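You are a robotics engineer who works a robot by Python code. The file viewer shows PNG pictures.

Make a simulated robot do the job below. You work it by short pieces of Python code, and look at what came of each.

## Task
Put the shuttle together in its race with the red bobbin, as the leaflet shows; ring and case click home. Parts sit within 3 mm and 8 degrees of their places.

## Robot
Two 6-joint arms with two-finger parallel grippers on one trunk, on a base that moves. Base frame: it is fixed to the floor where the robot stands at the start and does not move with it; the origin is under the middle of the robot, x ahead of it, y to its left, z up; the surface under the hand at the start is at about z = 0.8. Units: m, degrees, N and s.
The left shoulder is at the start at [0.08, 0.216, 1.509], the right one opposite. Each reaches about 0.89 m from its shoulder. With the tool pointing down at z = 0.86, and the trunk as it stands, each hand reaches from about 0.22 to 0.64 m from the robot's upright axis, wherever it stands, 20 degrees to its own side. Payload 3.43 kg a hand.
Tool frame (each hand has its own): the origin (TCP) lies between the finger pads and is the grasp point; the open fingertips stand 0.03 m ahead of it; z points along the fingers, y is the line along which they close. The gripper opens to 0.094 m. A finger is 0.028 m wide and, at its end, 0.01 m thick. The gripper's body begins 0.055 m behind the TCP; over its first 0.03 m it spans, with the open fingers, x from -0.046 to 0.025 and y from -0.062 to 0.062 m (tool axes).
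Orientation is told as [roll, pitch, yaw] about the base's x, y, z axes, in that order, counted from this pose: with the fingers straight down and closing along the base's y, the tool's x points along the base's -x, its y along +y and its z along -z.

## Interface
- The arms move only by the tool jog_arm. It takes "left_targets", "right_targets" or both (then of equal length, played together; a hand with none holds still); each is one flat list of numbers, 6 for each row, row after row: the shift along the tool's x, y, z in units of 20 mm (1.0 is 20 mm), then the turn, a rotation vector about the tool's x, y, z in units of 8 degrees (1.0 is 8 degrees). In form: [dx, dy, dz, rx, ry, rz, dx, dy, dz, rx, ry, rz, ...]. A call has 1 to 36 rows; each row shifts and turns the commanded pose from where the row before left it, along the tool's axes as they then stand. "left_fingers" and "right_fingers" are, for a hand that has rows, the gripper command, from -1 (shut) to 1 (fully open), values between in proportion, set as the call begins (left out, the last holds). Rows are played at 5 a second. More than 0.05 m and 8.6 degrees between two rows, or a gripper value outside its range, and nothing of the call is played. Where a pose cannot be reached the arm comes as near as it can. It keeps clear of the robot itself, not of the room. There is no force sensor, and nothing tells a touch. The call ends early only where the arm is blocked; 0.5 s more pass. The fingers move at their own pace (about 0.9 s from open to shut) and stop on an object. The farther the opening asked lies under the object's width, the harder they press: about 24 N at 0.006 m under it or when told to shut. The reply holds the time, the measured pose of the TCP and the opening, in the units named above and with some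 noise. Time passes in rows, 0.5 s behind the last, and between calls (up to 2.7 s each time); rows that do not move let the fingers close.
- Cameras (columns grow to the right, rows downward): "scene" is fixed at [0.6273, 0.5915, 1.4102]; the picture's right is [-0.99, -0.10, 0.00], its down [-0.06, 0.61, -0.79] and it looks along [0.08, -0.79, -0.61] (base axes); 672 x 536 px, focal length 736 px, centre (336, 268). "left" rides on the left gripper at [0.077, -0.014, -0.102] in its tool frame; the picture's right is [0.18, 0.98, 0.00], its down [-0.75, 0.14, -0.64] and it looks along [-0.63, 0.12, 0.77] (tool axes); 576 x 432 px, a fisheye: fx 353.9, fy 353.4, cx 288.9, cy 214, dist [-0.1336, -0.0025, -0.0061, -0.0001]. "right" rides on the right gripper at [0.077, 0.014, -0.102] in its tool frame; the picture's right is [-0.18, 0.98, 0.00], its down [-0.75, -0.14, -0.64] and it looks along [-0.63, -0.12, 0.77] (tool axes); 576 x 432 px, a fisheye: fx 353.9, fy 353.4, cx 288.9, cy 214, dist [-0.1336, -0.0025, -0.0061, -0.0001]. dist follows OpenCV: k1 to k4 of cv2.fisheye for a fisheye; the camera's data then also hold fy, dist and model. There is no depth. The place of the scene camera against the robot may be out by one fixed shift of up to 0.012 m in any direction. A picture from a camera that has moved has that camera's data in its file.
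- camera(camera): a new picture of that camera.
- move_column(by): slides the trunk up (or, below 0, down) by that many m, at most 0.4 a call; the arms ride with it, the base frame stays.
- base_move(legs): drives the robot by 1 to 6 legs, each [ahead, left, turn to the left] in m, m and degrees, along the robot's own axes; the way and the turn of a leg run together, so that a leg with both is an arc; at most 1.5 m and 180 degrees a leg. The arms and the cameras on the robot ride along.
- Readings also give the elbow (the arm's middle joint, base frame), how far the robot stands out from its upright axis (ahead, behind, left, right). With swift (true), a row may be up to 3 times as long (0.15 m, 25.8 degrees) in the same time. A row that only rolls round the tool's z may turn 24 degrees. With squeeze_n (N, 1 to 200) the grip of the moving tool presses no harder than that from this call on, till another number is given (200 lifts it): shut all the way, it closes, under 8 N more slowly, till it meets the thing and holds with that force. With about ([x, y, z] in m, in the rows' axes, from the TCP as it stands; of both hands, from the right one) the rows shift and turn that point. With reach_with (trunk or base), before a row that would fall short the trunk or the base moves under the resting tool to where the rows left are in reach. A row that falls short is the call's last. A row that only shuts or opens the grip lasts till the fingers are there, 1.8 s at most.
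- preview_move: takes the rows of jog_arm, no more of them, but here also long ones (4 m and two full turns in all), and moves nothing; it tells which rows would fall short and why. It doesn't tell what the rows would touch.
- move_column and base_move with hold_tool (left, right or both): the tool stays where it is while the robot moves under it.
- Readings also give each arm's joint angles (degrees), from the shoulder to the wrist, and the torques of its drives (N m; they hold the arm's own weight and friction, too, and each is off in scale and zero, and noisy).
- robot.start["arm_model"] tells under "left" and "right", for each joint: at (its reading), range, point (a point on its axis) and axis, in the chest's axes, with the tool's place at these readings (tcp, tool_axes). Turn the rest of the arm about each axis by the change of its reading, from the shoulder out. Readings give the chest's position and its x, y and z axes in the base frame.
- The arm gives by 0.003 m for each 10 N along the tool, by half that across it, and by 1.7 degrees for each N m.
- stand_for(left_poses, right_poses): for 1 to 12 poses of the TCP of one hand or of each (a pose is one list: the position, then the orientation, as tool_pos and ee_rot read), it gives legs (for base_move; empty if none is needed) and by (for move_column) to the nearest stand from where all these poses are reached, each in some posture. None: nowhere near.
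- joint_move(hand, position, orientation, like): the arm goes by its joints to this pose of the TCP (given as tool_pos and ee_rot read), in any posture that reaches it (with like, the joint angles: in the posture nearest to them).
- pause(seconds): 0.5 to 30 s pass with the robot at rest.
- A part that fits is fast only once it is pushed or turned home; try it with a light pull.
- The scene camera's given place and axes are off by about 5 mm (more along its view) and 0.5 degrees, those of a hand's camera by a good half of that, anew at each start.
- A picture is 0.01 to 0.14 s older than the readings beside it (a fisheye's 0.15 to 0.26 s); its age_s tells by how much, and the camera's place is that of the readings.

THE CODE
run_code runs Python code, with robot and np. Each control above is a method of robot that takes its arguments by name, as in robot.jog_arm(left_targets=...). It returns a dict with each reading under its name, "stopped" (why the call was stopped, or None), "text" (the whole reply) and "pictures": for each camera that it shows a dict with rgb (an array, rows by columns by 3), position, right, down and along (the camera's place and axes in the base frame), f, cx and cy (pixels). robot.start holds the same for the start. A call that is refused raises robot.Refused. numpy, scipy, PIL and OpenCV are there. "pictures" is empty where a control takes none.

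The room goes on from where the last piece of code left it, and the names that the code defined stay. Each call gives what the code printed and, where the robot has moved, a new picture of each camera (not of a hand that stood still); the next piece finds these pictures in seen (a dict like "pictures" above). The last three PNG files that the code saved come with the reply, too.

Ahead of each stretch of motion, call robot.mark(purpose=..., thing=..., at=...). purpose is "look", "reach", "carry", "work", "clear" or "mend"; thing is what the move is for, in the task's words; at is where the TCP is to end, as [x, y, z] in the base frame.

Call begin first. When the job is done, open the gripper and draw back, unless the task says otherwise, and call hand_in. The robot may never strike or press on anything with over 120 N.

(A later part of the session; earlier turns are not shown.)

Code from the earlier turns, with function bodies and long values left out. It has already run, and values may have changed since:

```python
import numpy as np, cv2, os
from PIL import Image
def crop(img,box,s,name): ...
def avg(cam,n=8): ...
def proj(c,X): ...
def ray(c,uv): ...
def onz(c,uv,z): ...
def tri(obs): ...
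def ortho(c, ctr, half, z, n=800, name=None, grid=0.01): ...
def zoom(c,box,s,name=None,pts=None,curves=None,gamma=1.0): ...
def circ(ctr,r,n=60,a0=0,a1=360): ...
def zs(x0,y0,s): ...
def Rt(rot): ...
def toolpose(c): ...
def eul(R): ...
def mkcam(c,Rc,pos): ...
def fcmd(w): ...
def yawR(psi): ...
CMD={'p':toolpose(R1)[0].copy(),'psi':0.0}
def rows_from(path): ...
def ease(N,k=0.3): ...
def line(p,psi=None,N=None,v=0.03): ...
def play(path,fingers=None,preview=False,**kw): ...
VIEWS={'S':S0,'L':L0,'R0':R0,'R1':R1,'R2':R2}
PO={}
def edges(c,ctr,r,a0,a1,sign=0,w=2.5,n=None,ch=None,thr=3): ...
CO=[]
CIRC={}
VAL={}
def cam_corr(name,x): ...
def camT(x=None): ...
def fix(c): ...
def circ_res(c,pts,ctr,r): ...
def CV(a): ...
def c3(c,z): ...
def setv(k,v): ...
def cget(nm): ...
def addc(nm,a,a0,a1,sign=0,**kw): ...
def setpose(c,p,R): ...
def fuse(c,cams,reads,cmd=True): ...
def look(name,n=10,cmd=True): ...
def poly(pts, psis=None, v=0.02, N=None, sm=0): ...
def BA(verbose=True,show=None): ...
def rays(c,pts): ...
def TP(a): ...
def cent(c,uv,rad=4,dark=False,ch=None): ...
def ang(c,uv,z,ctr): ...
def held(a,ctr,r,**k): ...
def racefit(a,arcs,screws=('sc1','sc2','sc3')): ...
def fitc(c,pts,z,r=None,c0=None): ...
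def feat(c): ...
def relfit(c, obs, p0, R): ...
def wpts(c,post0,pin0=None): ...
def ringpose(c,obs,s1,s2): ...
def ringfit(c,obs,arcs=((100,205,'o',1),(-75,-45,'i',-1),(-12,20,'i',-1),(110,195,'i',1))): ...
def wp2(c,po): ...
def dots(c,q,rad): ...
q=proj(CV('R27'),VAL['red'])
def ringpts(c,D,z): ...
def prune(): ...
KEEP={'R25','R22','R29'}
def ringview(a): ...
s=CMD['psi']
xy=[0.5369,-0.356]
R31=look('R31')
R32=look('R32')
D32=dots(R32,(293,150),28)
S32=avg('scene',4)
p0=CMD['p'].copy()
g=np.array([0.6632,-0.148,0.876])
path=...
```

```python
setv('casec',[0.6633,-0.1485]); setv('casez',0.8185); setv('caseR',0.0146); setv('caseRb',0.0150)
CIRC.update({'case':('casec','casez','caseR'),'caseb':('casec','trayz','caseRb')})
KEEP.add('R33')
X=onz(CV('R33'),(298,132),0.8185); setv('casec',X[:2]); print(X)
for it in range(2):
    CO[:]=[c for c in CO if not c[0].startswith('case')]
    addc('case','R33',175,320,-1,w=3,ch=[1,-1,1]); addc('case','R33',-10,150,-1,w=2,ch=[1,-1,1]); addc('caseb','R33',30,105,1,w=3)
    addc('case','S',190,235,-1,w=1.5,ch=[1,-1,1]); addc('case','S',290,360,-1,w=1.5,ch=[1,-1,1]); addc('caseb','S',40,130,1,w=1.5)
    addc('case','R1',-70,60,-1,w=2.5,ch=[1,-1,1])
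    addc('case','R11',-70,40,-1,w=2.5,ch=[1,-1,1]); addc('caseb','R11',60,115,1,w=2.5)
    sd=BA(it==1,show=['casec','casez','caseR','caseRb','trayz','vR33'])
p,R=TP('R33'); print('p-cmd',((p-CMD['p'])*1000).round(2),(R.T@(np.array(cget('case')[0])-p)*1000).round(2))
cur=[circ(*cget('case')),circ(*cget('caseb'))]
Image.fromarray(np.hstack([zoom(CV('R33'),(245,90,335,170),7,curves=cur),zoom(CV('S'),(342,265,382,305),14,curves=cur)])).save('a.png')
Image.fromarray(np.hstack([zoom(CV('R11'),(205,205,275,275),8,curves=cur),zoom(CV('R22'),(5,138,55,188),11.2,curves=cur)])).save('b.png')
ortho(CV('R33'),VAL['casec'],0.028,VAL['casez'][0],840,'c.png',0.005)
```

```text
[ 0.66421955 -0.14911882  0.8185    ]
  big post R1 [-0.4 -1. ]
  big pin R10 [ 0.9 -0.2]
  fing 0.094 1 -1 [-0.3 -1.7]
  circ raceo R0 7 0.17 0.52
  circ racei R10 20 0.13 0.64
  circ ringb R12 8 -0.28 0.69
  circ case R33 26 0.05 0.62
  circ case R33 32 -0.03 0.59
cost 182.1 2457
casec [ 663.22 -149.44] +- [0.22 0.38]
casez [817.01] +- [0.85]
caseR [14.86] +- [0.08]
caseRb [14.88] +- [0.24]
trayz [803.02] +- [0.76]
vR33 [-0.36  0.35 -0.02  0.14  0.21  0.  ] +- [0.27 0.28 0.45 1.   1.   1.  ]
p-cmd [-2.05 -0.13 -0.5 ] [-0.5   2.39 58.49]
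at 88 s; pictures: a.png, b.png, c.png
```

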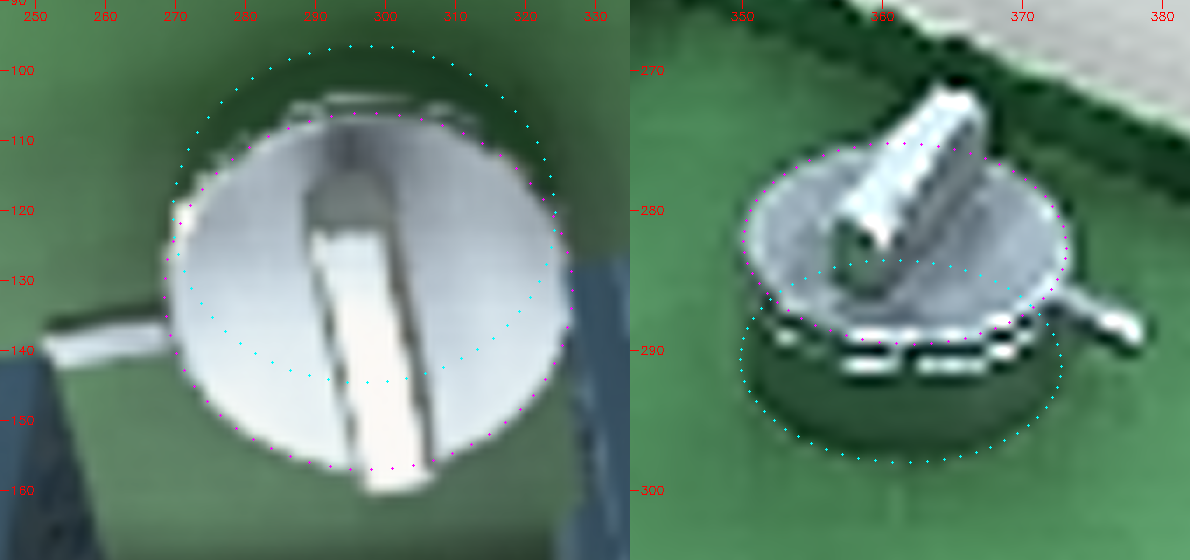

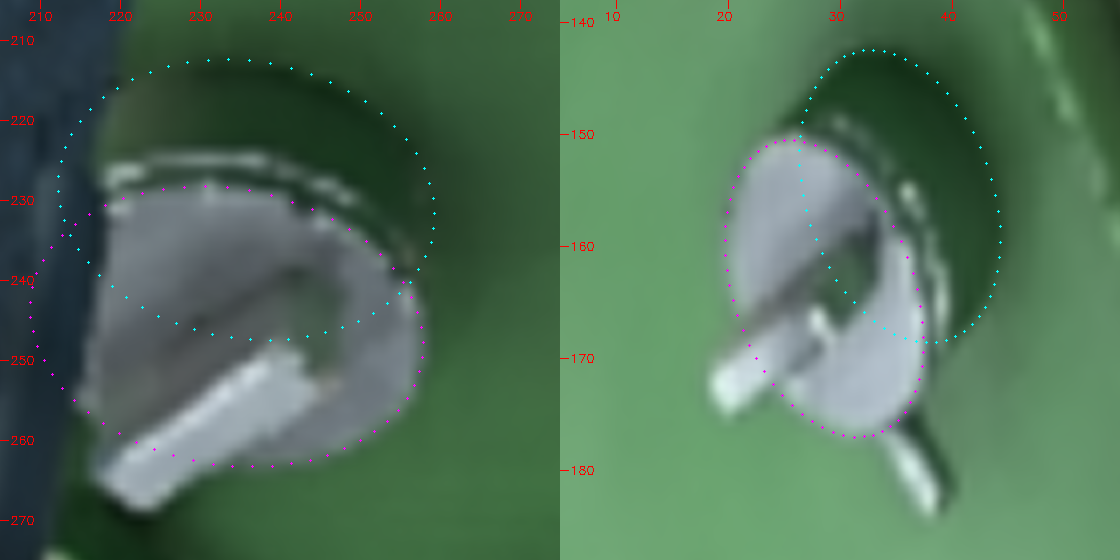

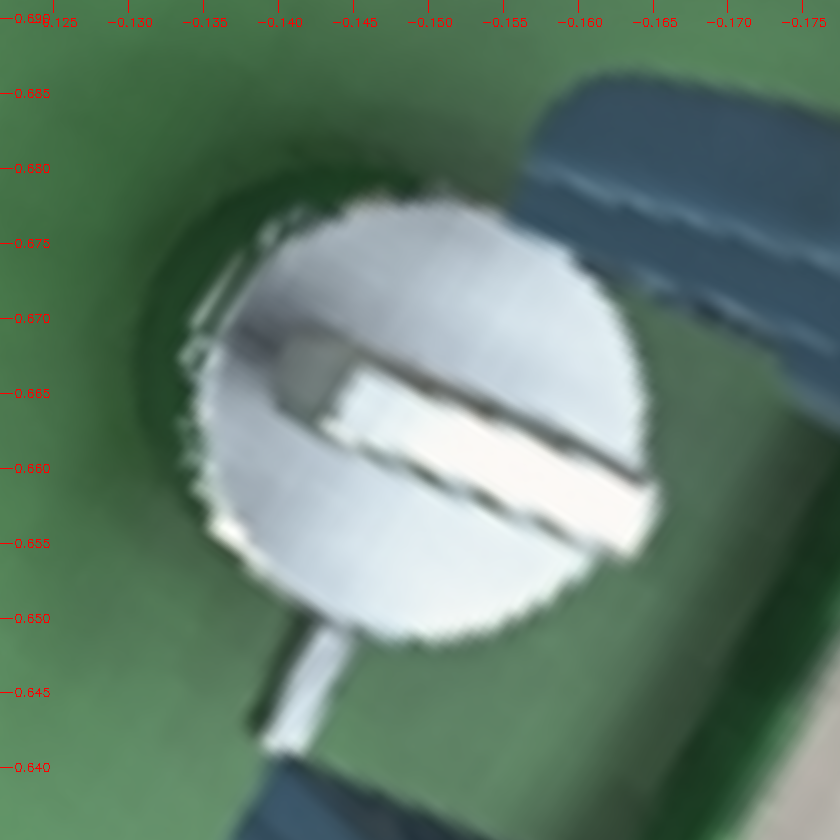

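```python
r=play(line([0.6637,-0.1491,0.8497],-112.2,v=0.007),fingers=fcmd(0.020))
R34=look('R34'); KEEP.add('R34')
zoom(CV('R34'),(225,100,365,215),7.5,'a.png',gamma=0.8,curves=[circ(*cget('case')),circ(*cget('caseb'))])
```

```text
t 88.8 stopped None cmd [ 0.6637 -0.1491  0.8497] -112.2 read [0.6633, -0.1497, 0.8488] [-0.1, 0.1, -112.1] open 0.0199
  j [21.5, 6.6, 0.0, 86.7, 0.1, -93.5, 90.6] tq [0.42, 10.91, -0.91, 6.32, -0.08, -0.2, -0.09] trunk [-0.76, 0.08]
 reads mean [ 0.6627 -0.1485  0.8498] minus cmd [-1.   0.6  0.1]
 pose [ 0.663  -0.1487  0.8498] [-1.2000e-01  1.1000e-01 -1.1213e+02]
 open 0.0199 tq [0.51, 11.07, -1.08, 6.2, -0.05, -0.24, -0.08]
at 89 s; pictures: scene, right, a.png
```

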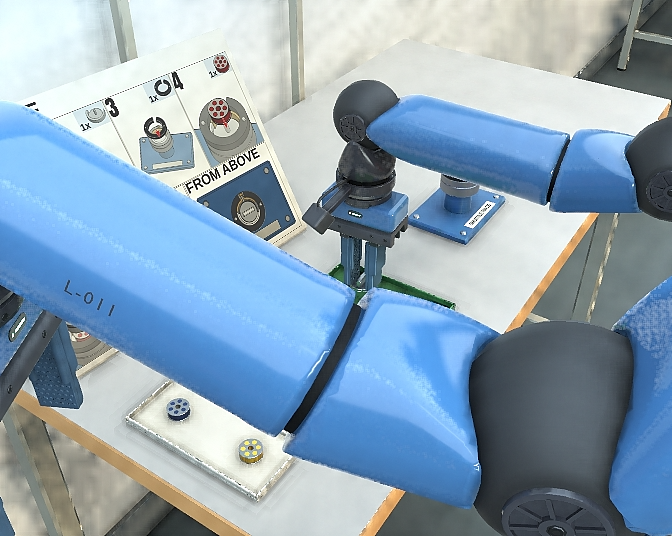

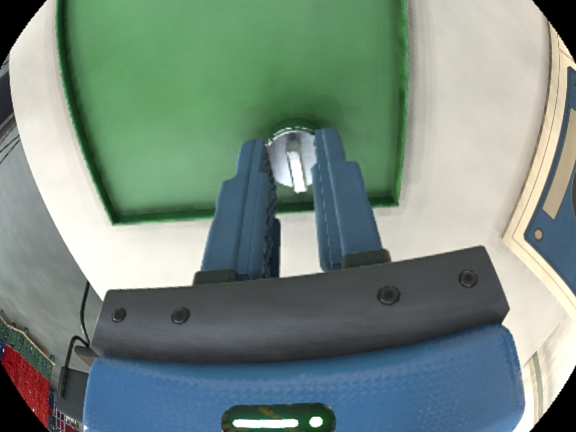

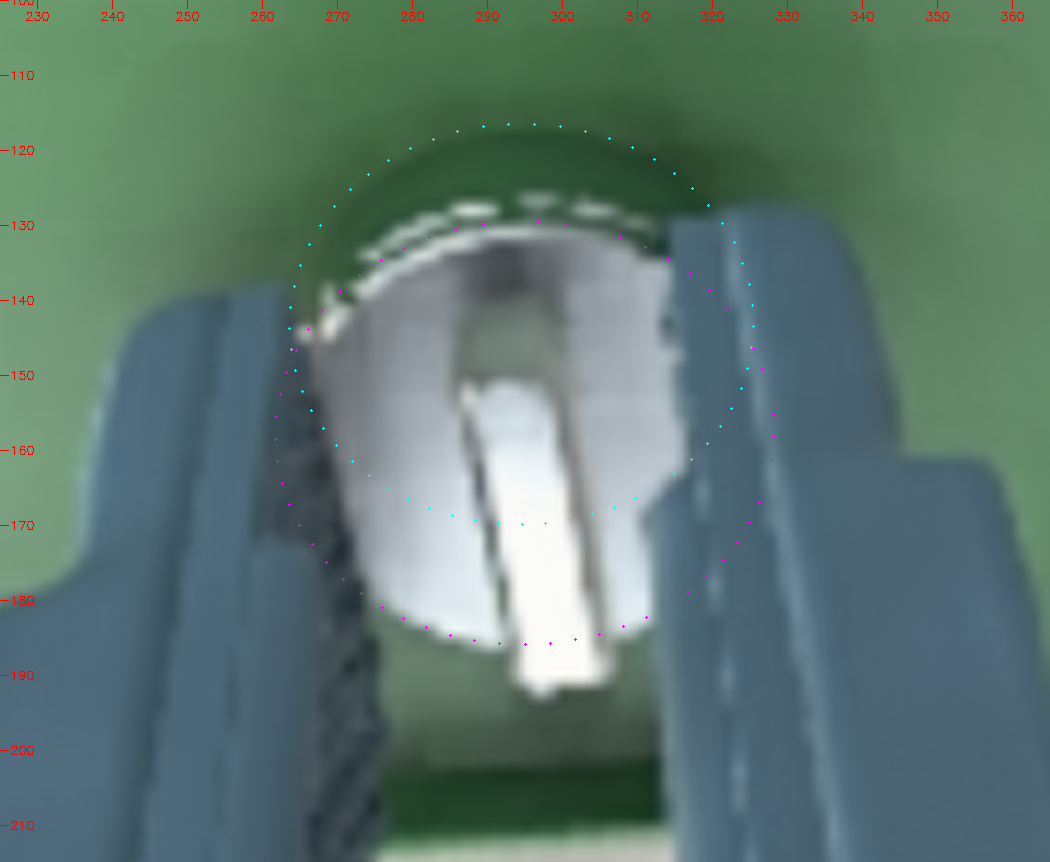

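```python
addc('case','R34',200,285,-1,w=2.5,ch=[1,-1,1]); addc('caseb','R34',25,110,1,w=3)
CO[-2]=(CO[-2][0],CO[-2][1],CO[-2][2][(CO[-2][2][:,0]<292)&(CO[-2][2][:,0]>277)|(CO[-2][2][:,0]>307)&(CO[-2][2][:,0]<311)])
sd=BA(show=['casec','casez','vR34'])
p,R=TP('R34'); cT=R.T@(np.array(cget('case')[0])-p); print('p-cmd',((p-CMD['p'])*1000).round(2),(cT*1000).round(2))
r=play([(CMD['p']+[0,0,-0.0003],CMD['psi'])]*6,fingers=-1,squeeze_n=200)
R35=look('R35')
ct=camT(); ct['rgb']=R35['rgb']
zoom(ct,(225,100,365,215),7.5,'a.png',gamma=0.8,curves=[circ(cT,VAL['caseR'][0]),circ(cT+[0,0,0.014],VAL['caseR'][0])])
```

```text
big post R1 [-0.4 -1. ]
  big pin R10 [ 0.9 -0.2]
  fing 0.094 1 -1 [-0.3 -1.7]
  circ raceo R0 7 0.17 0.51
  circ racei R10 20 0.13 0.64
  circ ringb R12 8 -0.27 0.69
  circ case R33 26 0.03 0.62
  circ case R33 32 -0.01 0.59
cost 184.6 2493
casec [ 663.25 -149.64] +- [0.21 0.35]
casez [816.84] +- [0.84]
vR34 [-0.24  0.37 -0.15  0.06  0.04 -0.  ] +- [0.26 0.27 0.39 1.   1.   1.  ]
p-cmd [-0.93  0.79 -0.09] [-1.11  1.02 32.77]
t 91.3 stopped None cmd [ 0.6637 -0.1491  0.8494] -112.2 read [0.6633, -0.1497, 0.8486] [-0.1, 0.1, -112.1] open 0.0051
  j [21.5, 6.6, 0.0, 86.7, 0.1, -93.4, 90.6] tq [0.48, 11.35, -0.76, 5.82, -0.04, -0.24, -0.05] trunk [-0.76, 0.08]
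 reads mean [ 0.6628 -0.1485  0.8495] minus cmd [-0.9  0.6  0.1]
 pose [ 0.6631 -0.1487  0.8495] [-1.2000e-01  1.1000e-01 -1.1213e+02]
 open 0.0051 tq [0.63, 11.25, -1.05, 5.96, -0.06, -0.21, -0.05]
at 92 s; pictures: scene, right, a.png
```

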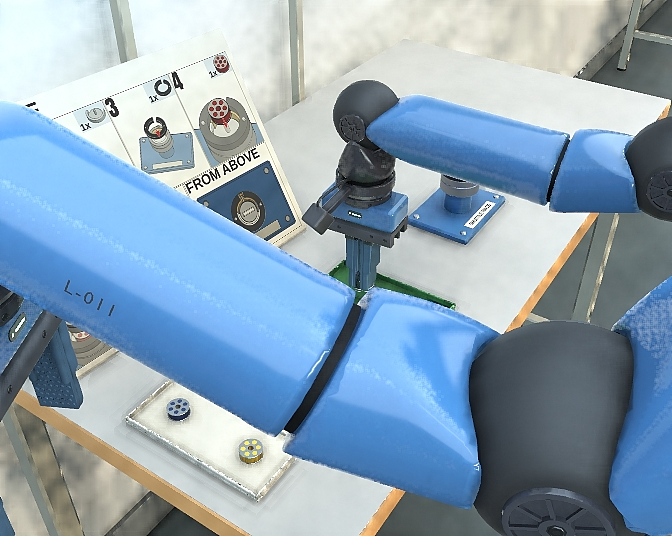

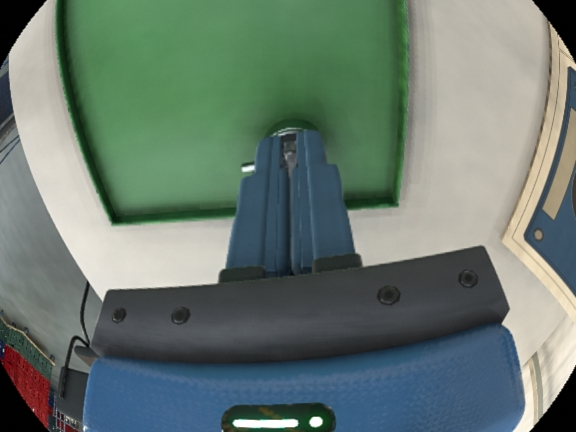

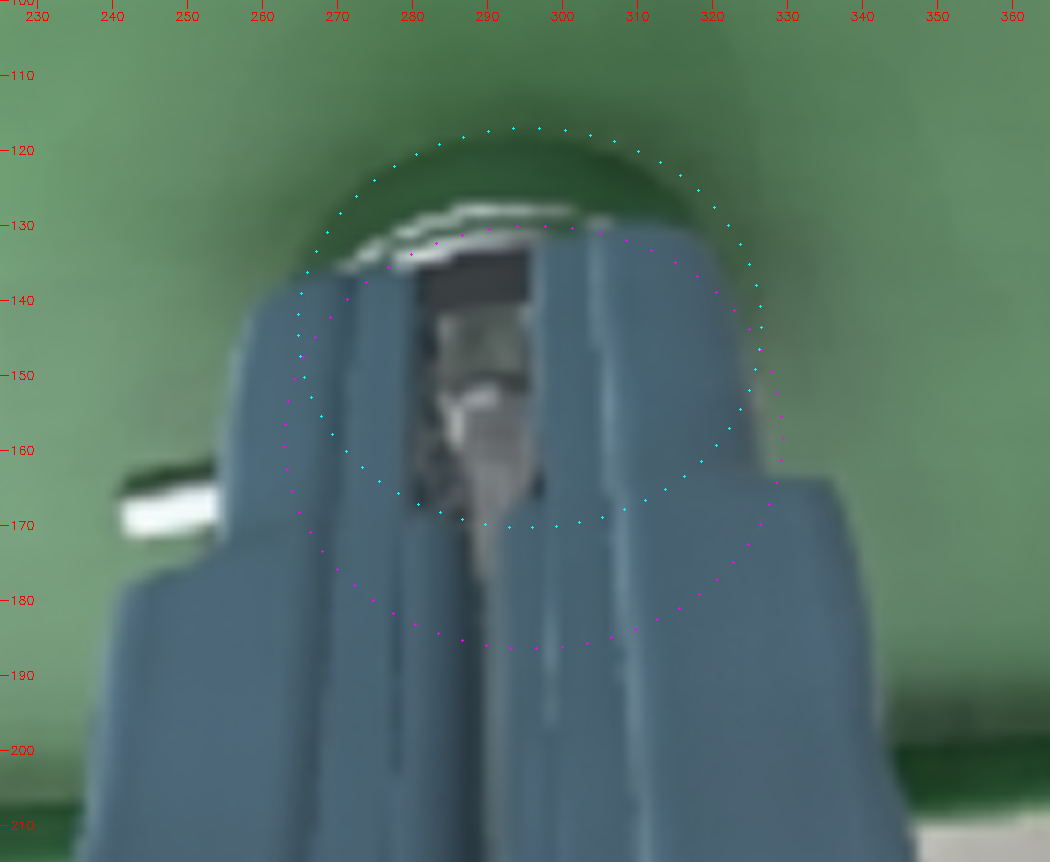

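```python
zT=0.0325
e=edges(ct,[-0.0014,0,zT+0.0139],0.0149,-50,50,1,w=3); print(len(e),fitc(ct,e,zT+0.0139,r=0.0149,c0=np.array([0,0.])))
cT=np.r_[fitc(ct,e,zT+0.0139,r=0.0149,c0=np.array([0,0.]))[0],zT]
X=onz(ct,(241.5,168.3),zT); print('finger tip',X,np.degrees(np.arctan2(X[1]-cT[1],X[0]-cT[0])),np.linalg.norm((X-cT)[:2]))
robot.mark(purpose='carry',thing='bobbin case',at=[0.536,-0.357,0.911])
p0=CMD['p'].copy(); g=np.array([0.5362,-0.3570,0.931])
path=poly([p0+[0,0,0.02],p0+[-0.008,-0.012,0.05],[0.615,-0.228,0.938],[0.548,-0.338,0.948],[0.537,-0.356,0.940],g],[-110,-92,-30,42,58,61.3],v=0.035)
print(len(path)); play(path,preview=True)
r=play(path)
R36=look('R36'); KEEP.add('R36')
zoom(CV('R36'),(200,55,390,225),5.5,'a.png',curves=[circ(*cget('rwo')),circ(*cget('rwi')),held('R36',cT+[0,0,0.0139],0.0149),circ(VAL['rs2'],0.002),circ(VAL['pin'],0.0023)],gamma=0.6)
S36=avg('scene',4); zoom(S36,(425,125,495,205),11,'b.png',gamma=0.7)
```

```text
20 (array([-0.00120571, -0.00011952]), np.float64(7.035026952696382e-05))
finger tip [-0.00085616 -0.0242089   0.0325    ] -89.16866144465979 0.024091917882704594
24
every row is in reach
t 97.1 stopped None cmd [ 0.5362 -0.357   0.931 ] 61.3 read [0.5363, -0.3579, 0.9299] [-0.1, 0.0, 61.5] open 0.0051
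  j [55.6, 12.4, 0.0, 93.7, 0.0, -106.0, -116.9] tq [0.41, 13.89, -0.61, 5.67, -0.11, -0.1, -0.01] trunk [-0.76, 0.08]
 reads mean [ 0.536  -0.3574  0.9298] minus cmd [-0.2 -0.4 -1.2]
 pose [ 0.5361 -0.3573  0.9302] [-7.000e-02 -5.000e-02  6.135e+01]
 open 0.0051 tq [0.44, 13.23, -0.93, 6.08, -0.13, -0.25, -0.08]
at 98 s; pictures: scene, right, a.png, b.png
```

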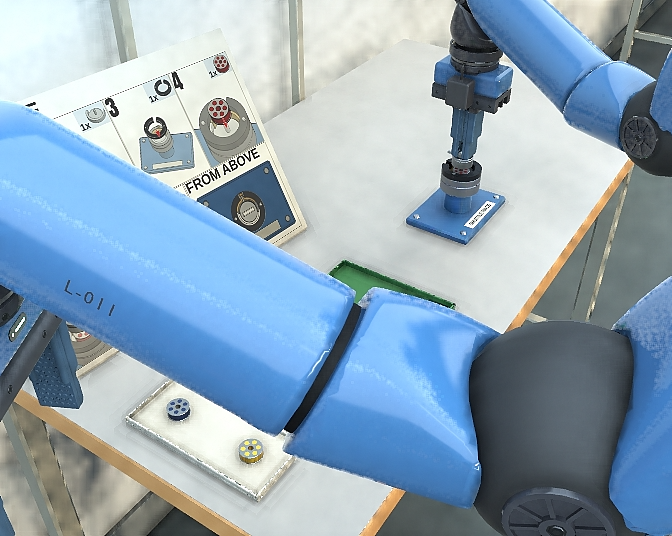

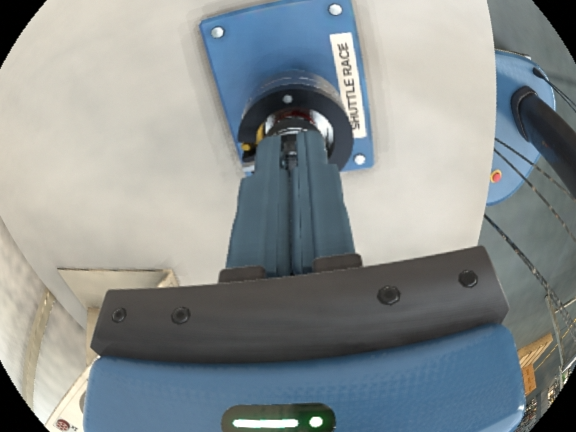

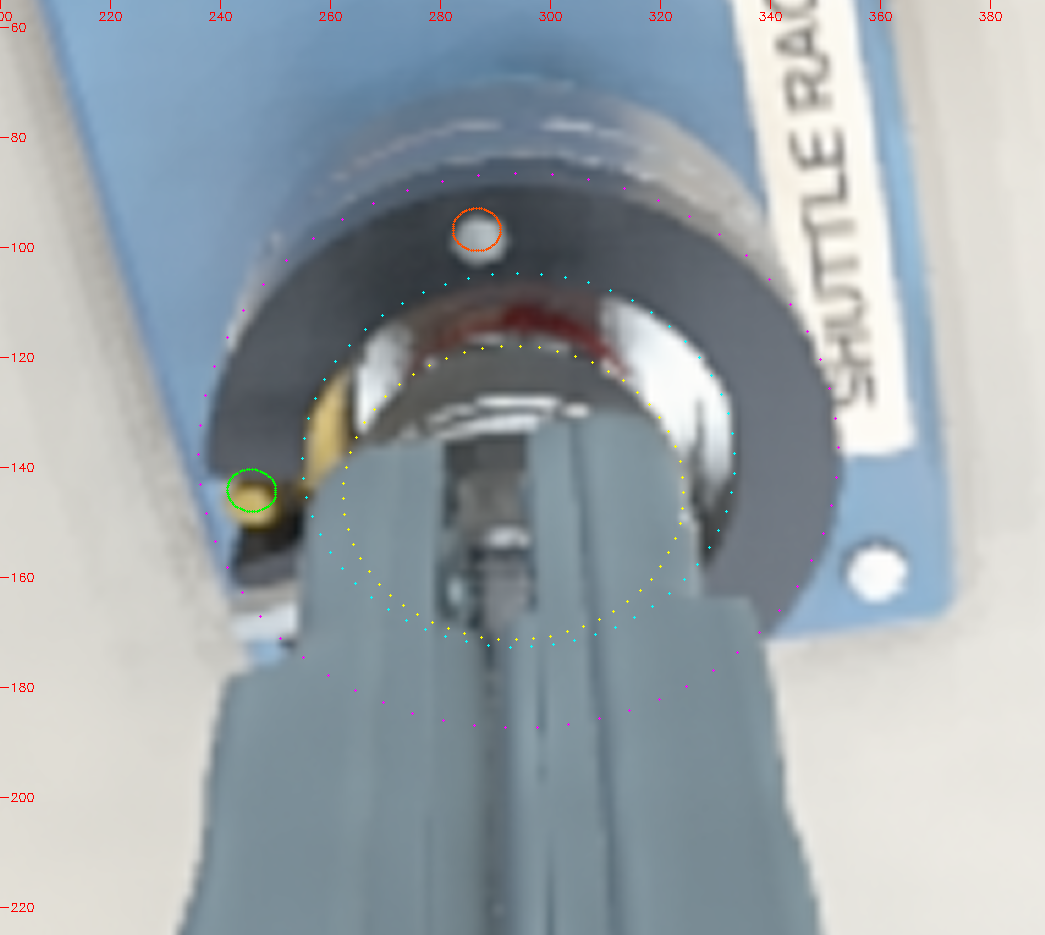

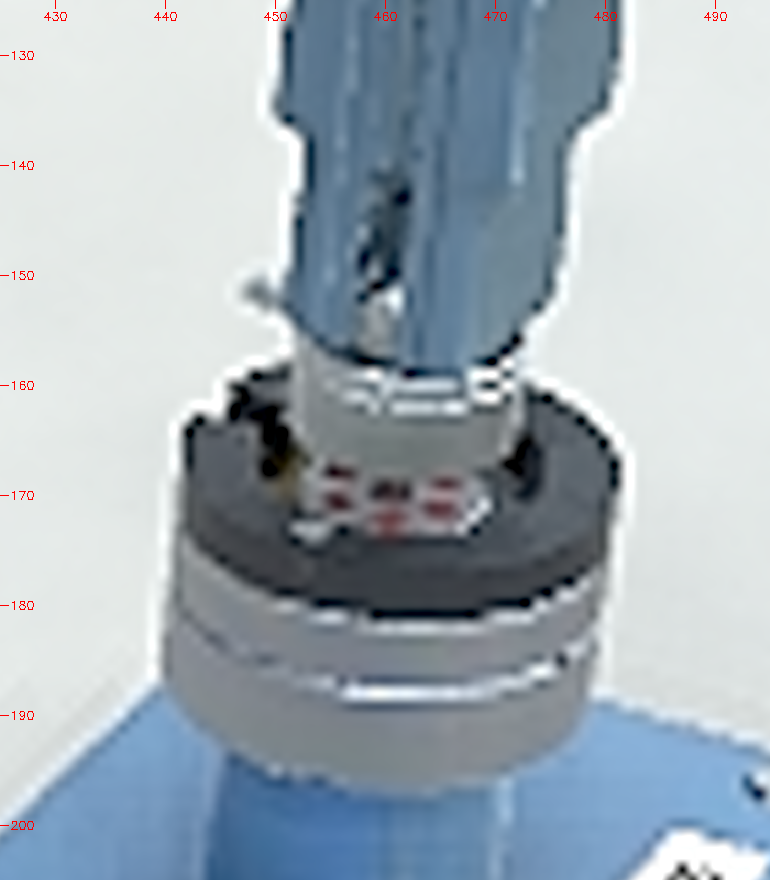

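```python
def caseview(a,first=False):
    c=VIEWS[a]; KEEP.add(a)
    PO['rs2'][a]=cent(c,cent(c,proj(CV(a),VAL['rs2']),8),7)
    PO['sc2'][a]=cent(c,cent(c,proj(CV(a),VAL['sc2']),9),7)
    for k in ('sc1','sc4'): PO[k][a]=cent(c,cent(c,proj(CV(a),VAL[k]),9),7)
    BA(False)
    addc('rwi',a,140,200,-1,w=2); addc('rwo',a,150,195,1,w=2.5); addc('rwo',a,-80,-45,1,w=2.5); addc('rwo',a,220,262,1,w=2,ch=[-1,0,2],thr=1); addc('rwi',a,-85,-55,-1,w=2.5)
    BA(show=['v'+a,'post3','rwc','rs2'])
    p,R=TP(a); pT=R.T@(VAL['post3']-p); print('post in tool',(pT*1000).round(2),'shift',(R@(pT-cT)*1000).round(2),'p-cmd',((p-CMD['p'])*1000).round(2),'ring top',(R.T@(np.array(cget('rwo')[0])-p)*1000).round(2),'p',p.round(4))
    zoom(CV(a),(210,70,380,200),6.5,'a.png',curves=[circ(*cget('rwo')),circ(*cget('rwi')),held(a,cT+[0,0,0.0139],0.0149),circ(VAL['pin'],0.0023)],gamma=0.6,pts=[PO['rs2'][a]])
KEEP-={'R30','R31'}; 
caseview('R36')
print(ringpts(CV('R32'),D32,0.8737)[0],VAL['post3'])
```

```text
big post R1 [-0.4 -1. ]
  big pin R10 [ 0.9 -0.2]
  fing 0.094 1 -1 [-0.2 -1.7]
  circ raceo R0 7 0.17 0.52
  circ racei R10 20 0.12 0.64
  circ ringb R12 8 -0.27 0.69
  circ case R33 26 0.03 0.62
  circ case R33 32 -0.01 0.59
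  circ rwi R36 12 -0.27 0.94
cost 213.1 2566
vR36 [-0.38 -0.91  0.19  0.17  0.67 -0.17] +- [0.24 0.26 0.35 0.97 1.04 0.97]
post3 [ 536.89 -356.09  876.54] +- [0.2  0.2  0.77]
rwc [ 536.11 -356.  ] +- [0.17 0.17]
rs2 [ 523.89 -376.98  879.72] +- [0.21 0.22 0.77]
post in tool [-2.380e+00 -3.000e-02  5.385e+01] shift [  0.5    1.08 -21.35] p-cmd [-0.52 -1.18 -0.61] ring top [-2.08  0.7  51.81] p [ 0.5357 -0.3582  0.9304]
[ 0.53690713 -0.35615096  0.8737    ] [ 0.53689474 -0.35608951  0.87653644]
at 98 s; pictures: a.png
```

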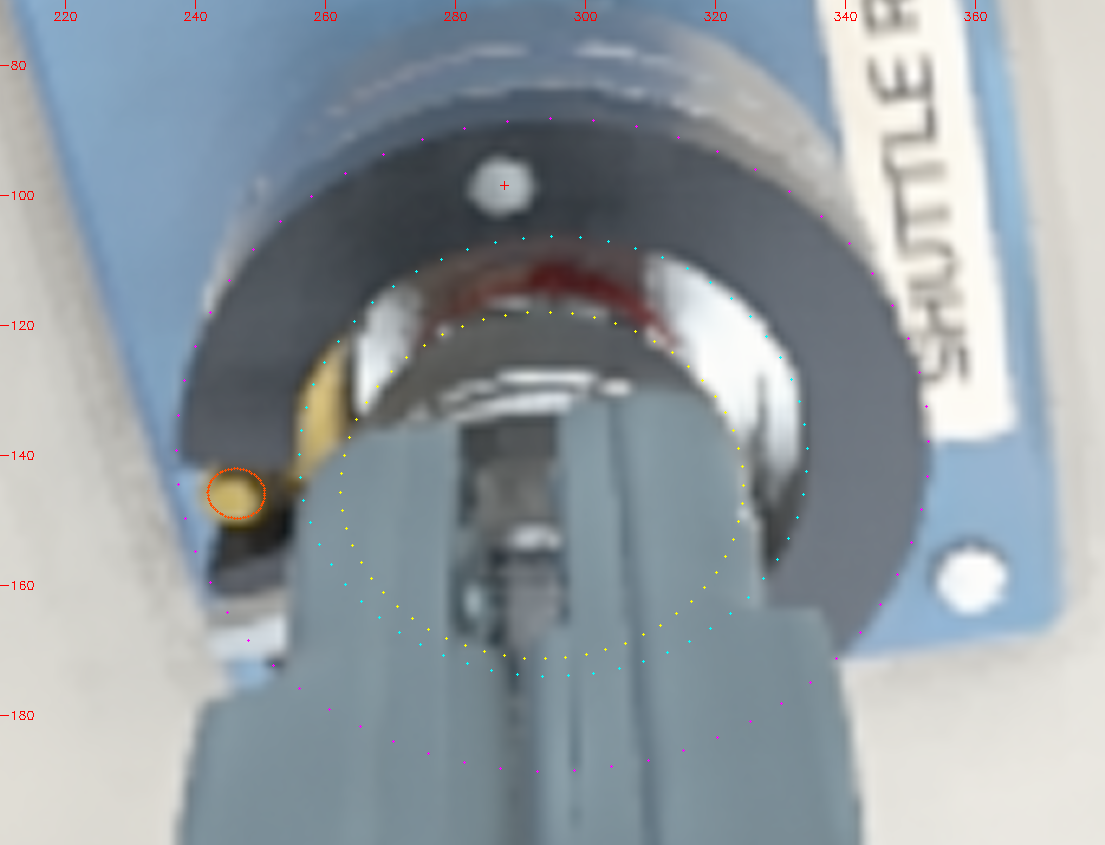

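```python
CO[:]=[c for c in CO if not (c[0]=='rwi' and c[1]=='R36' and c[2][:,0].mean()>300)]
p=CMD['p']+[0.0002,0.0007,0]; s=CMD['psi']
r=play([(p+[0,0,-dz],s) for dz in (0.001,0.0035,0.006,0.0078,0.0085)])
R37=look('R37'); caseview('R37')
S37=avg('scene',4); zoom(S37,(425,125,495,205),11,'b.png',gamma=0.7)
```

```text
t 99.0 stopped None cmd [ 0.5364 -0.3563  0.9225] 61.3 read [0.5367, -0.3569, 0.9213] [0.0, 0.0, 61.3] open 0.0051
  j [55.5, 12.1, 0.0, 92.7, 0.0, -104.7, -116.7] tq [0.73, 13.25, -1.09, 6.06, -0.03, -0.09, -0.1] trunk [-0.76, 0.08]
 reads mean [ 0.5366 -0.3564  0.9213] minus cmd [ 0.2 -0.1 -1.2]
 pose [ 0.5365 -0.3564  0.9217] [-6.000e-02  0.000e+00  6.128e+01]
 open 0.0051 tq [0.59, 13.39, -0.79, 5.94, -0.08, -0.24, -0.06]
  big post R1 [-0.3 -1. ]
  big pin R10 [ 0.9 -0.2]
  fing 0.094 1 -1 [-0.3 -1.7]
  circ raceo R0 7 0.17 0.51
  circ racei R10 20 0.12 0.63
  circ ringb R12 8 -0.27 0.69
  circ case R33 26 0.03 0.62
  circ case R33 32 -0.02 0.59
  circ rwi R37 10 -0.05 0.67
  circ rwo R37 8 0.2 0.73
  circ rwi R37 5 -0.02 0.54
cost 221.7 2612
vR37 [-0.98  0.08  0.1   0.4   0.56 -0.07] +- [0.23 0.23 0.33 0.97 1.02 0.96]
post3 [ 536.95 -356.09  876.65] +- [0.2  0.19 0.76]
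rwc [ 536.14 -355.97] +- [0.16 0.16]
rs2 [ 523.91 -376.98  879.77] +- [0.2  0.19 0.76]
post in tool [-0.87 -1.12 45.16] shift [  0.72  -0.78 -12.66] p-cmd [-0.87 -0.   -0.69] ring top [-0.58 -0.36 43.14] p [ 0.5355 -0.3563  0.9218]
at 99 s; pictures: scene, right, a.png, b.png
```

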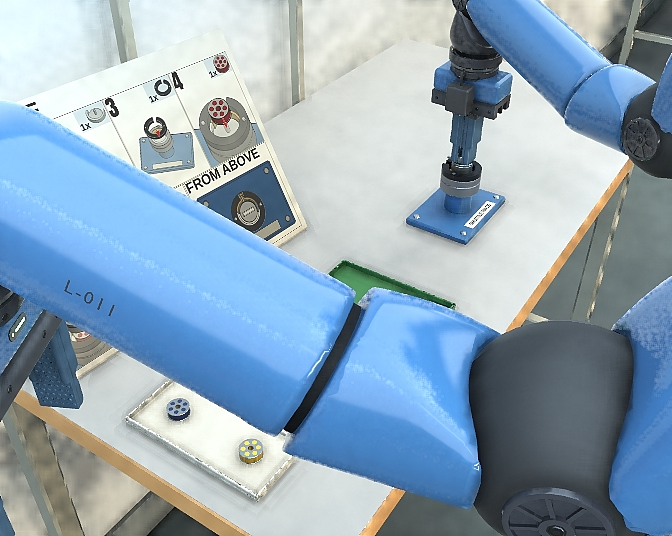

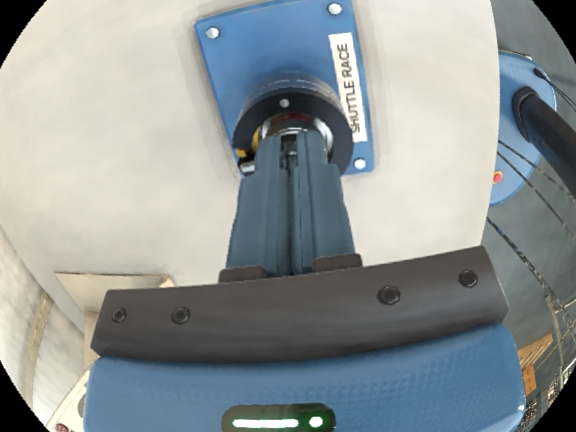

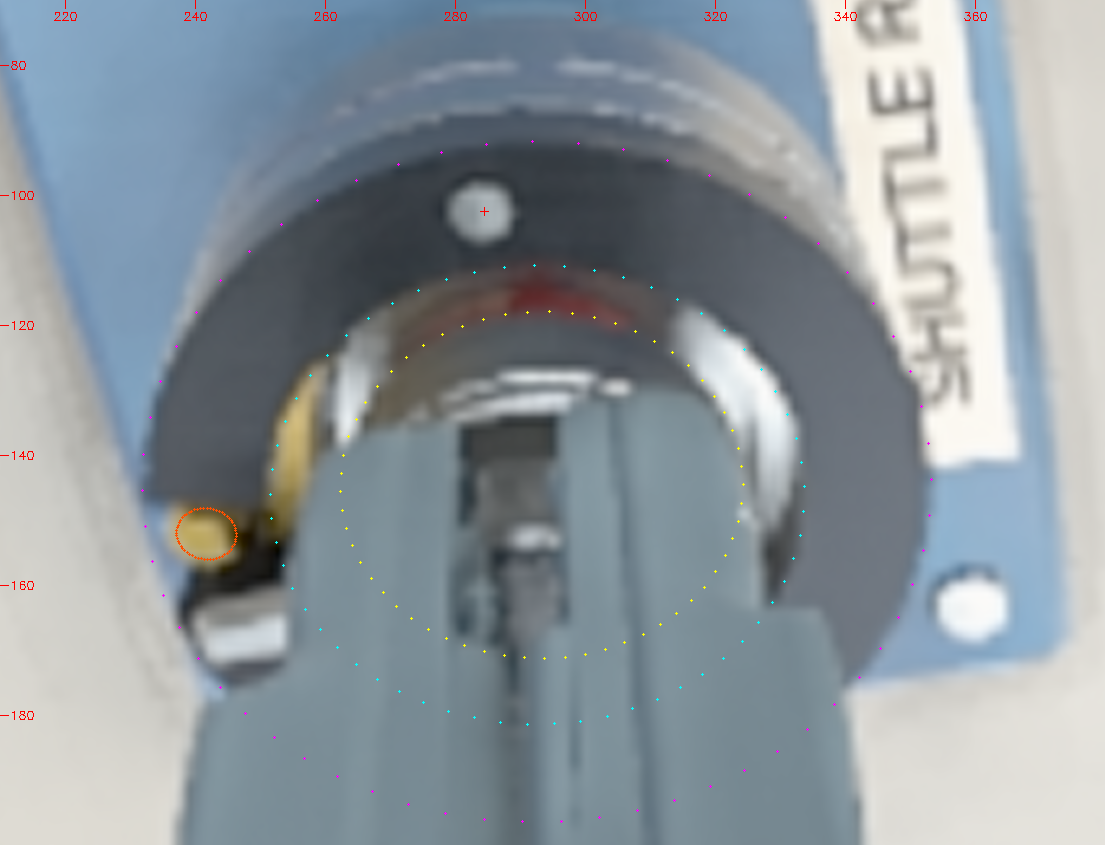

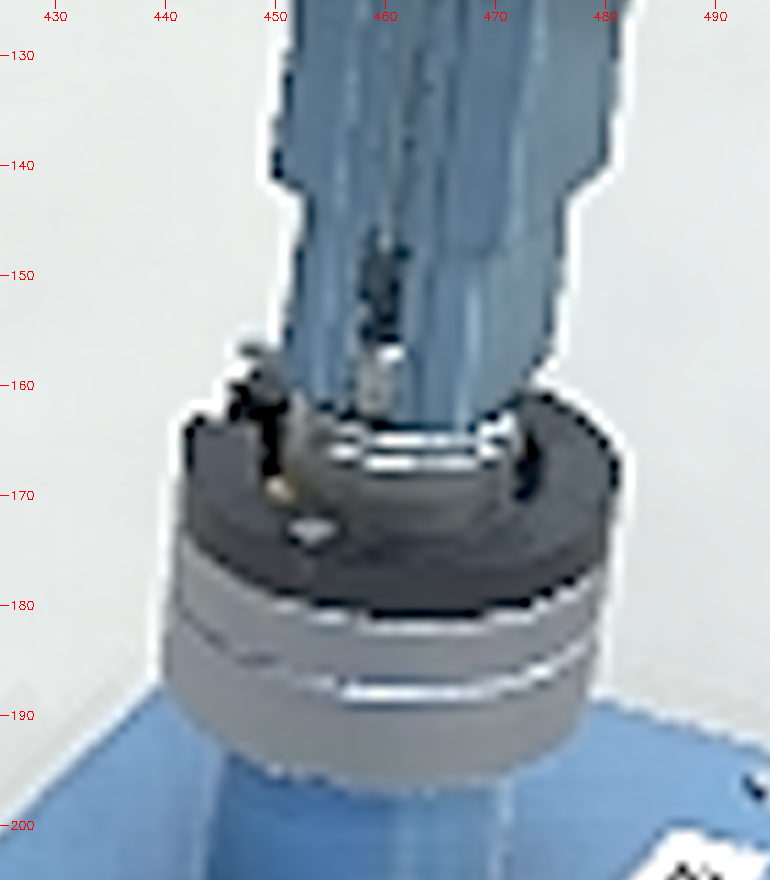

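```python
s=CMD['psi']; xy=[0.5369,-0.3568]
r=play([(np.array([*xy,z]),s) for z in (0.9224,0.922,0.921,0.9198,0.9186,0.9174,0.9165)])
R38=look('R38',cmd=False); caseview('R38')
```

```text
t 101.2 stopped None cmd [ 0.5369 -0.3568  0.9165] 61.3 read [0.5373, -0.3577, 0.9176] [-0.1, 0.0, 61.3] open 0.0051
  j [55.5, 12.2, 0.0, 91.5, 0.0, -103.6, -116.7] tq [0.31, 13.85, -0.95, 5.64, -0.14, -0.12, -0.04] trunk [-0.76, 0.08]
 reads mean [ 0.5372 -0.3577  0.9168] minus cmd [ 0.3 -0.9  0.3]
 pose [ 0.5372 -0.3577  0.9168] [-7.000e-02 -1.000e-02  6.131e+01]
 open 0.0051 tq [0.57, 13.44, -0.84, 6.18, -0.12, -0.23, -0.04]
  big post R1 [-0.3 -1. ]
  big pin R10 [ 1.  -0.2]
  big sc4 R15 [-0.8 -0.3]
  fing 0.094 1 -1 [-0.3 -1.7]
  circ raceo R0 7 0.17 0.51
  circ racei R10 20 0.12 0.63
  circ ringb R12 8 -0.27 0.69
  circ case R33 26 0.03 0.62
  circ case R33 32 -0.02 0.59
  circ rwi R37 10 -0.06 0.67
  circ rwo R37 8 0.2 0.73
  circ rwi R37 5 -0.02 0.54
  circ rwi R38 10 -0.08 0.52
  circ rwo R38 9 0.27 0.68
  circ rwi R38 6 0.01 0.52
cost 244.6 2672
vR38 [-0.54 -0.2  -0.26  0.32  0.28 -0.04] +- [0.21 0.21 0.32 0.96 0.97 0.96]
post3 [ 537.   -356.06  876.73] +- [0.2  0.19 0.76]
rwc [ 536.19 -355.93] +- [0.15 0.15]
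rs2 [ 523.96 -376.98  879.81] +- [0.18 0.18 0.75]
post in tool [-1.72  0.6  39.83] shift [-0.37  0.8  -7.33] p-cmd [-0.24 -1.06  0.06] ring top [-1.45  1.37 37.8 ] p [ 0.5367 -0.3579  0.9166]
at 102 s; pictures: scene, right, a.png
```

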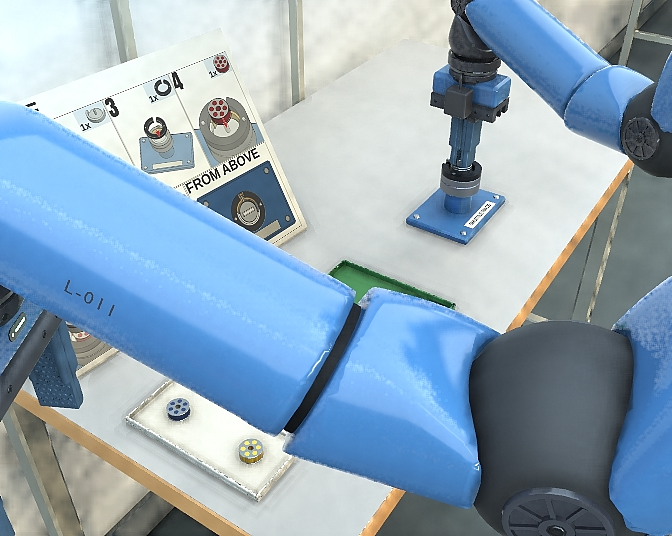

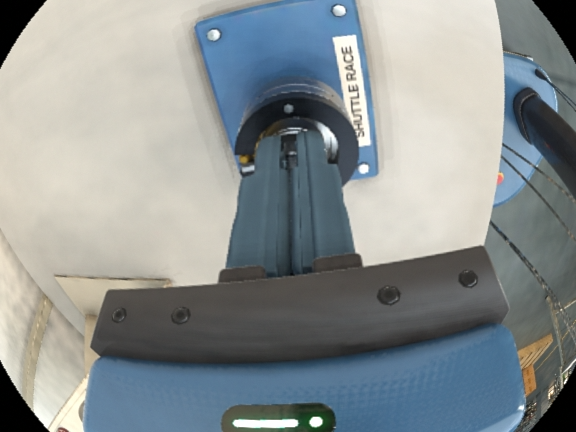

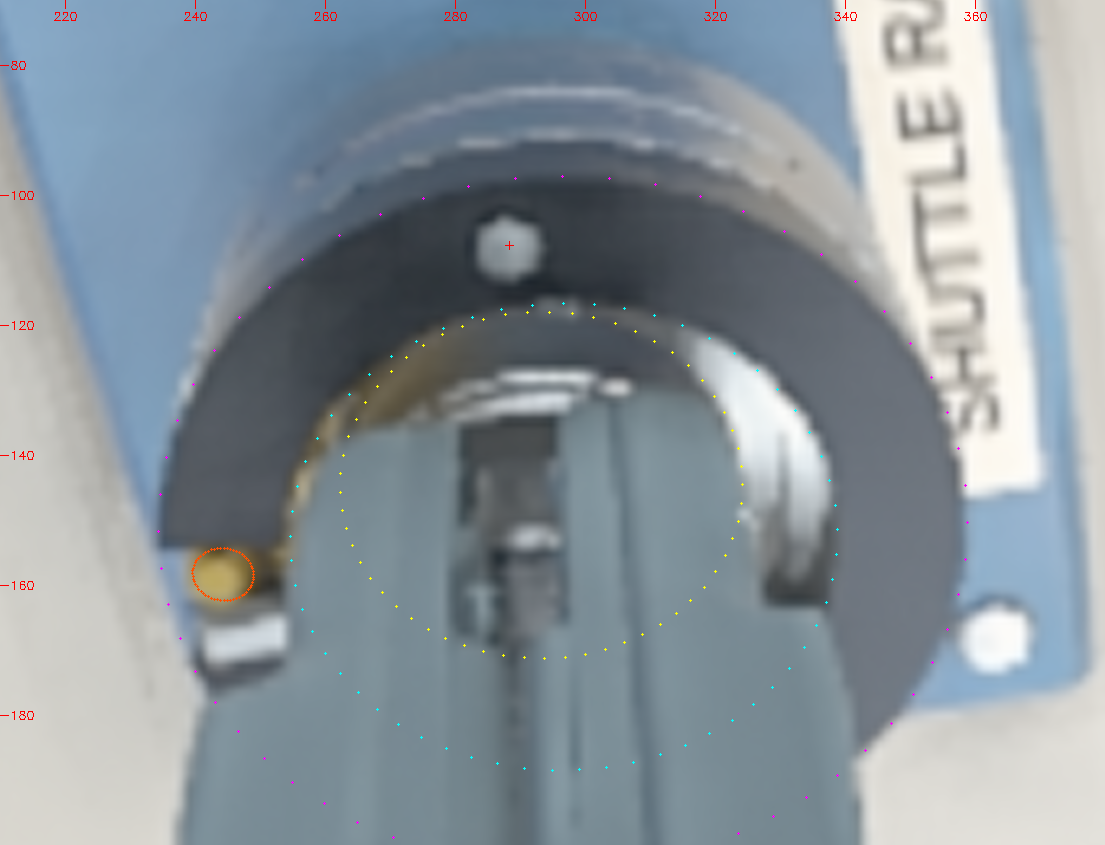

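```python
xy=[0.5365,-0.3563]
r=play([(np.array([*xy,z]),s) for z in (0.916,0.9148,0.9134,0.912,0.9108,0.9098,0.909)])
R39=look('R39',cmd=False); caseview('R39')
S39=avg('scene',4); zoom(S39,(425,135,495,205),12,'b.png',gamma=0.7)
```

```text
t 103.2 stopped None cmd [ 0.5365 -0.3563  0.909 ] 61.3 read [0.5359, -0.3569, 0.9109] [-0.1, 0.1, 61.3] open 0.0051
  j [55.6, 11.9, 0.0, 90.8, 0.0, -102.5, -116.9] tq [0.44, 11.91, -0.99, 4.39, -0.29, -0.23, -0.03] trunk [-0.76, 0.08]
 reads mean [ 0.5354 -0.3565  0.9112] minus cmd [-1.1 -0.2  2.2]
 pose [ 0.5354 -0.3565  0.9112] [-0.11  0.08 61.33]
 open 0.0051 tq [0.75, 11.39, -1.02, 4.61, -0.25, -0.18, -0.06]
  big post R1 [-0.3 -1. ]
  big pin R10 [ 1.  -0.2]
  big sc4 R15 [-0.8 -0.3]
  fing 0.094 1 -1 [-0.3 -1.7]
  circ raceo R0 7 0.16 0.51
  circ racei R10 20 0.12 0.63
  circ ringb R12 8 -0.27 0.69
  circ case R33 26 0.03 0.62
  circ case R33 32 -0.02 0.59
  circ rwi R37 10 -0.07 0.68
  circ rwo R37 8 0.21 0.73
  circ rwi R37 5 -0.04 0.54
  circ rwi R38 10 -0.1 0.53
  circ rwo R38 9 0.28 0.68
  circ rwi R38 6 -0.01 0.52
  circ rwi R39 9 -0.11 0.57
  circ rwo R39 9 0.52 1.05
  circ rwi R39 6 0.1 0.99
cost 286.2 2731
vR39 [-0.05 -0.47 -0.45  0.21 -0.03  0.15] +- [0.2  0.21 0.33 0.95 0.95 0.95]
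post3 [ 537.   -356.03  876.78] +- [0.19 0.18 0.76]
rwc [ 536.2  -355.89] +- [0.14 0.14]
rs2 [ 523.97 -376.95  879.85] +- [0.17 0.17 0.74]
post in tool [-1.68 -0.9  33.92] shift [ 0.92  0.03 -1.42] p-cmd [-1.13 -0.7   1.71] ring top [-1.41 -0.14 31.88] p [ 0.5354 -0.357   0.9107]
at 104 s; pictures: scene, right, a.png, b.png
```

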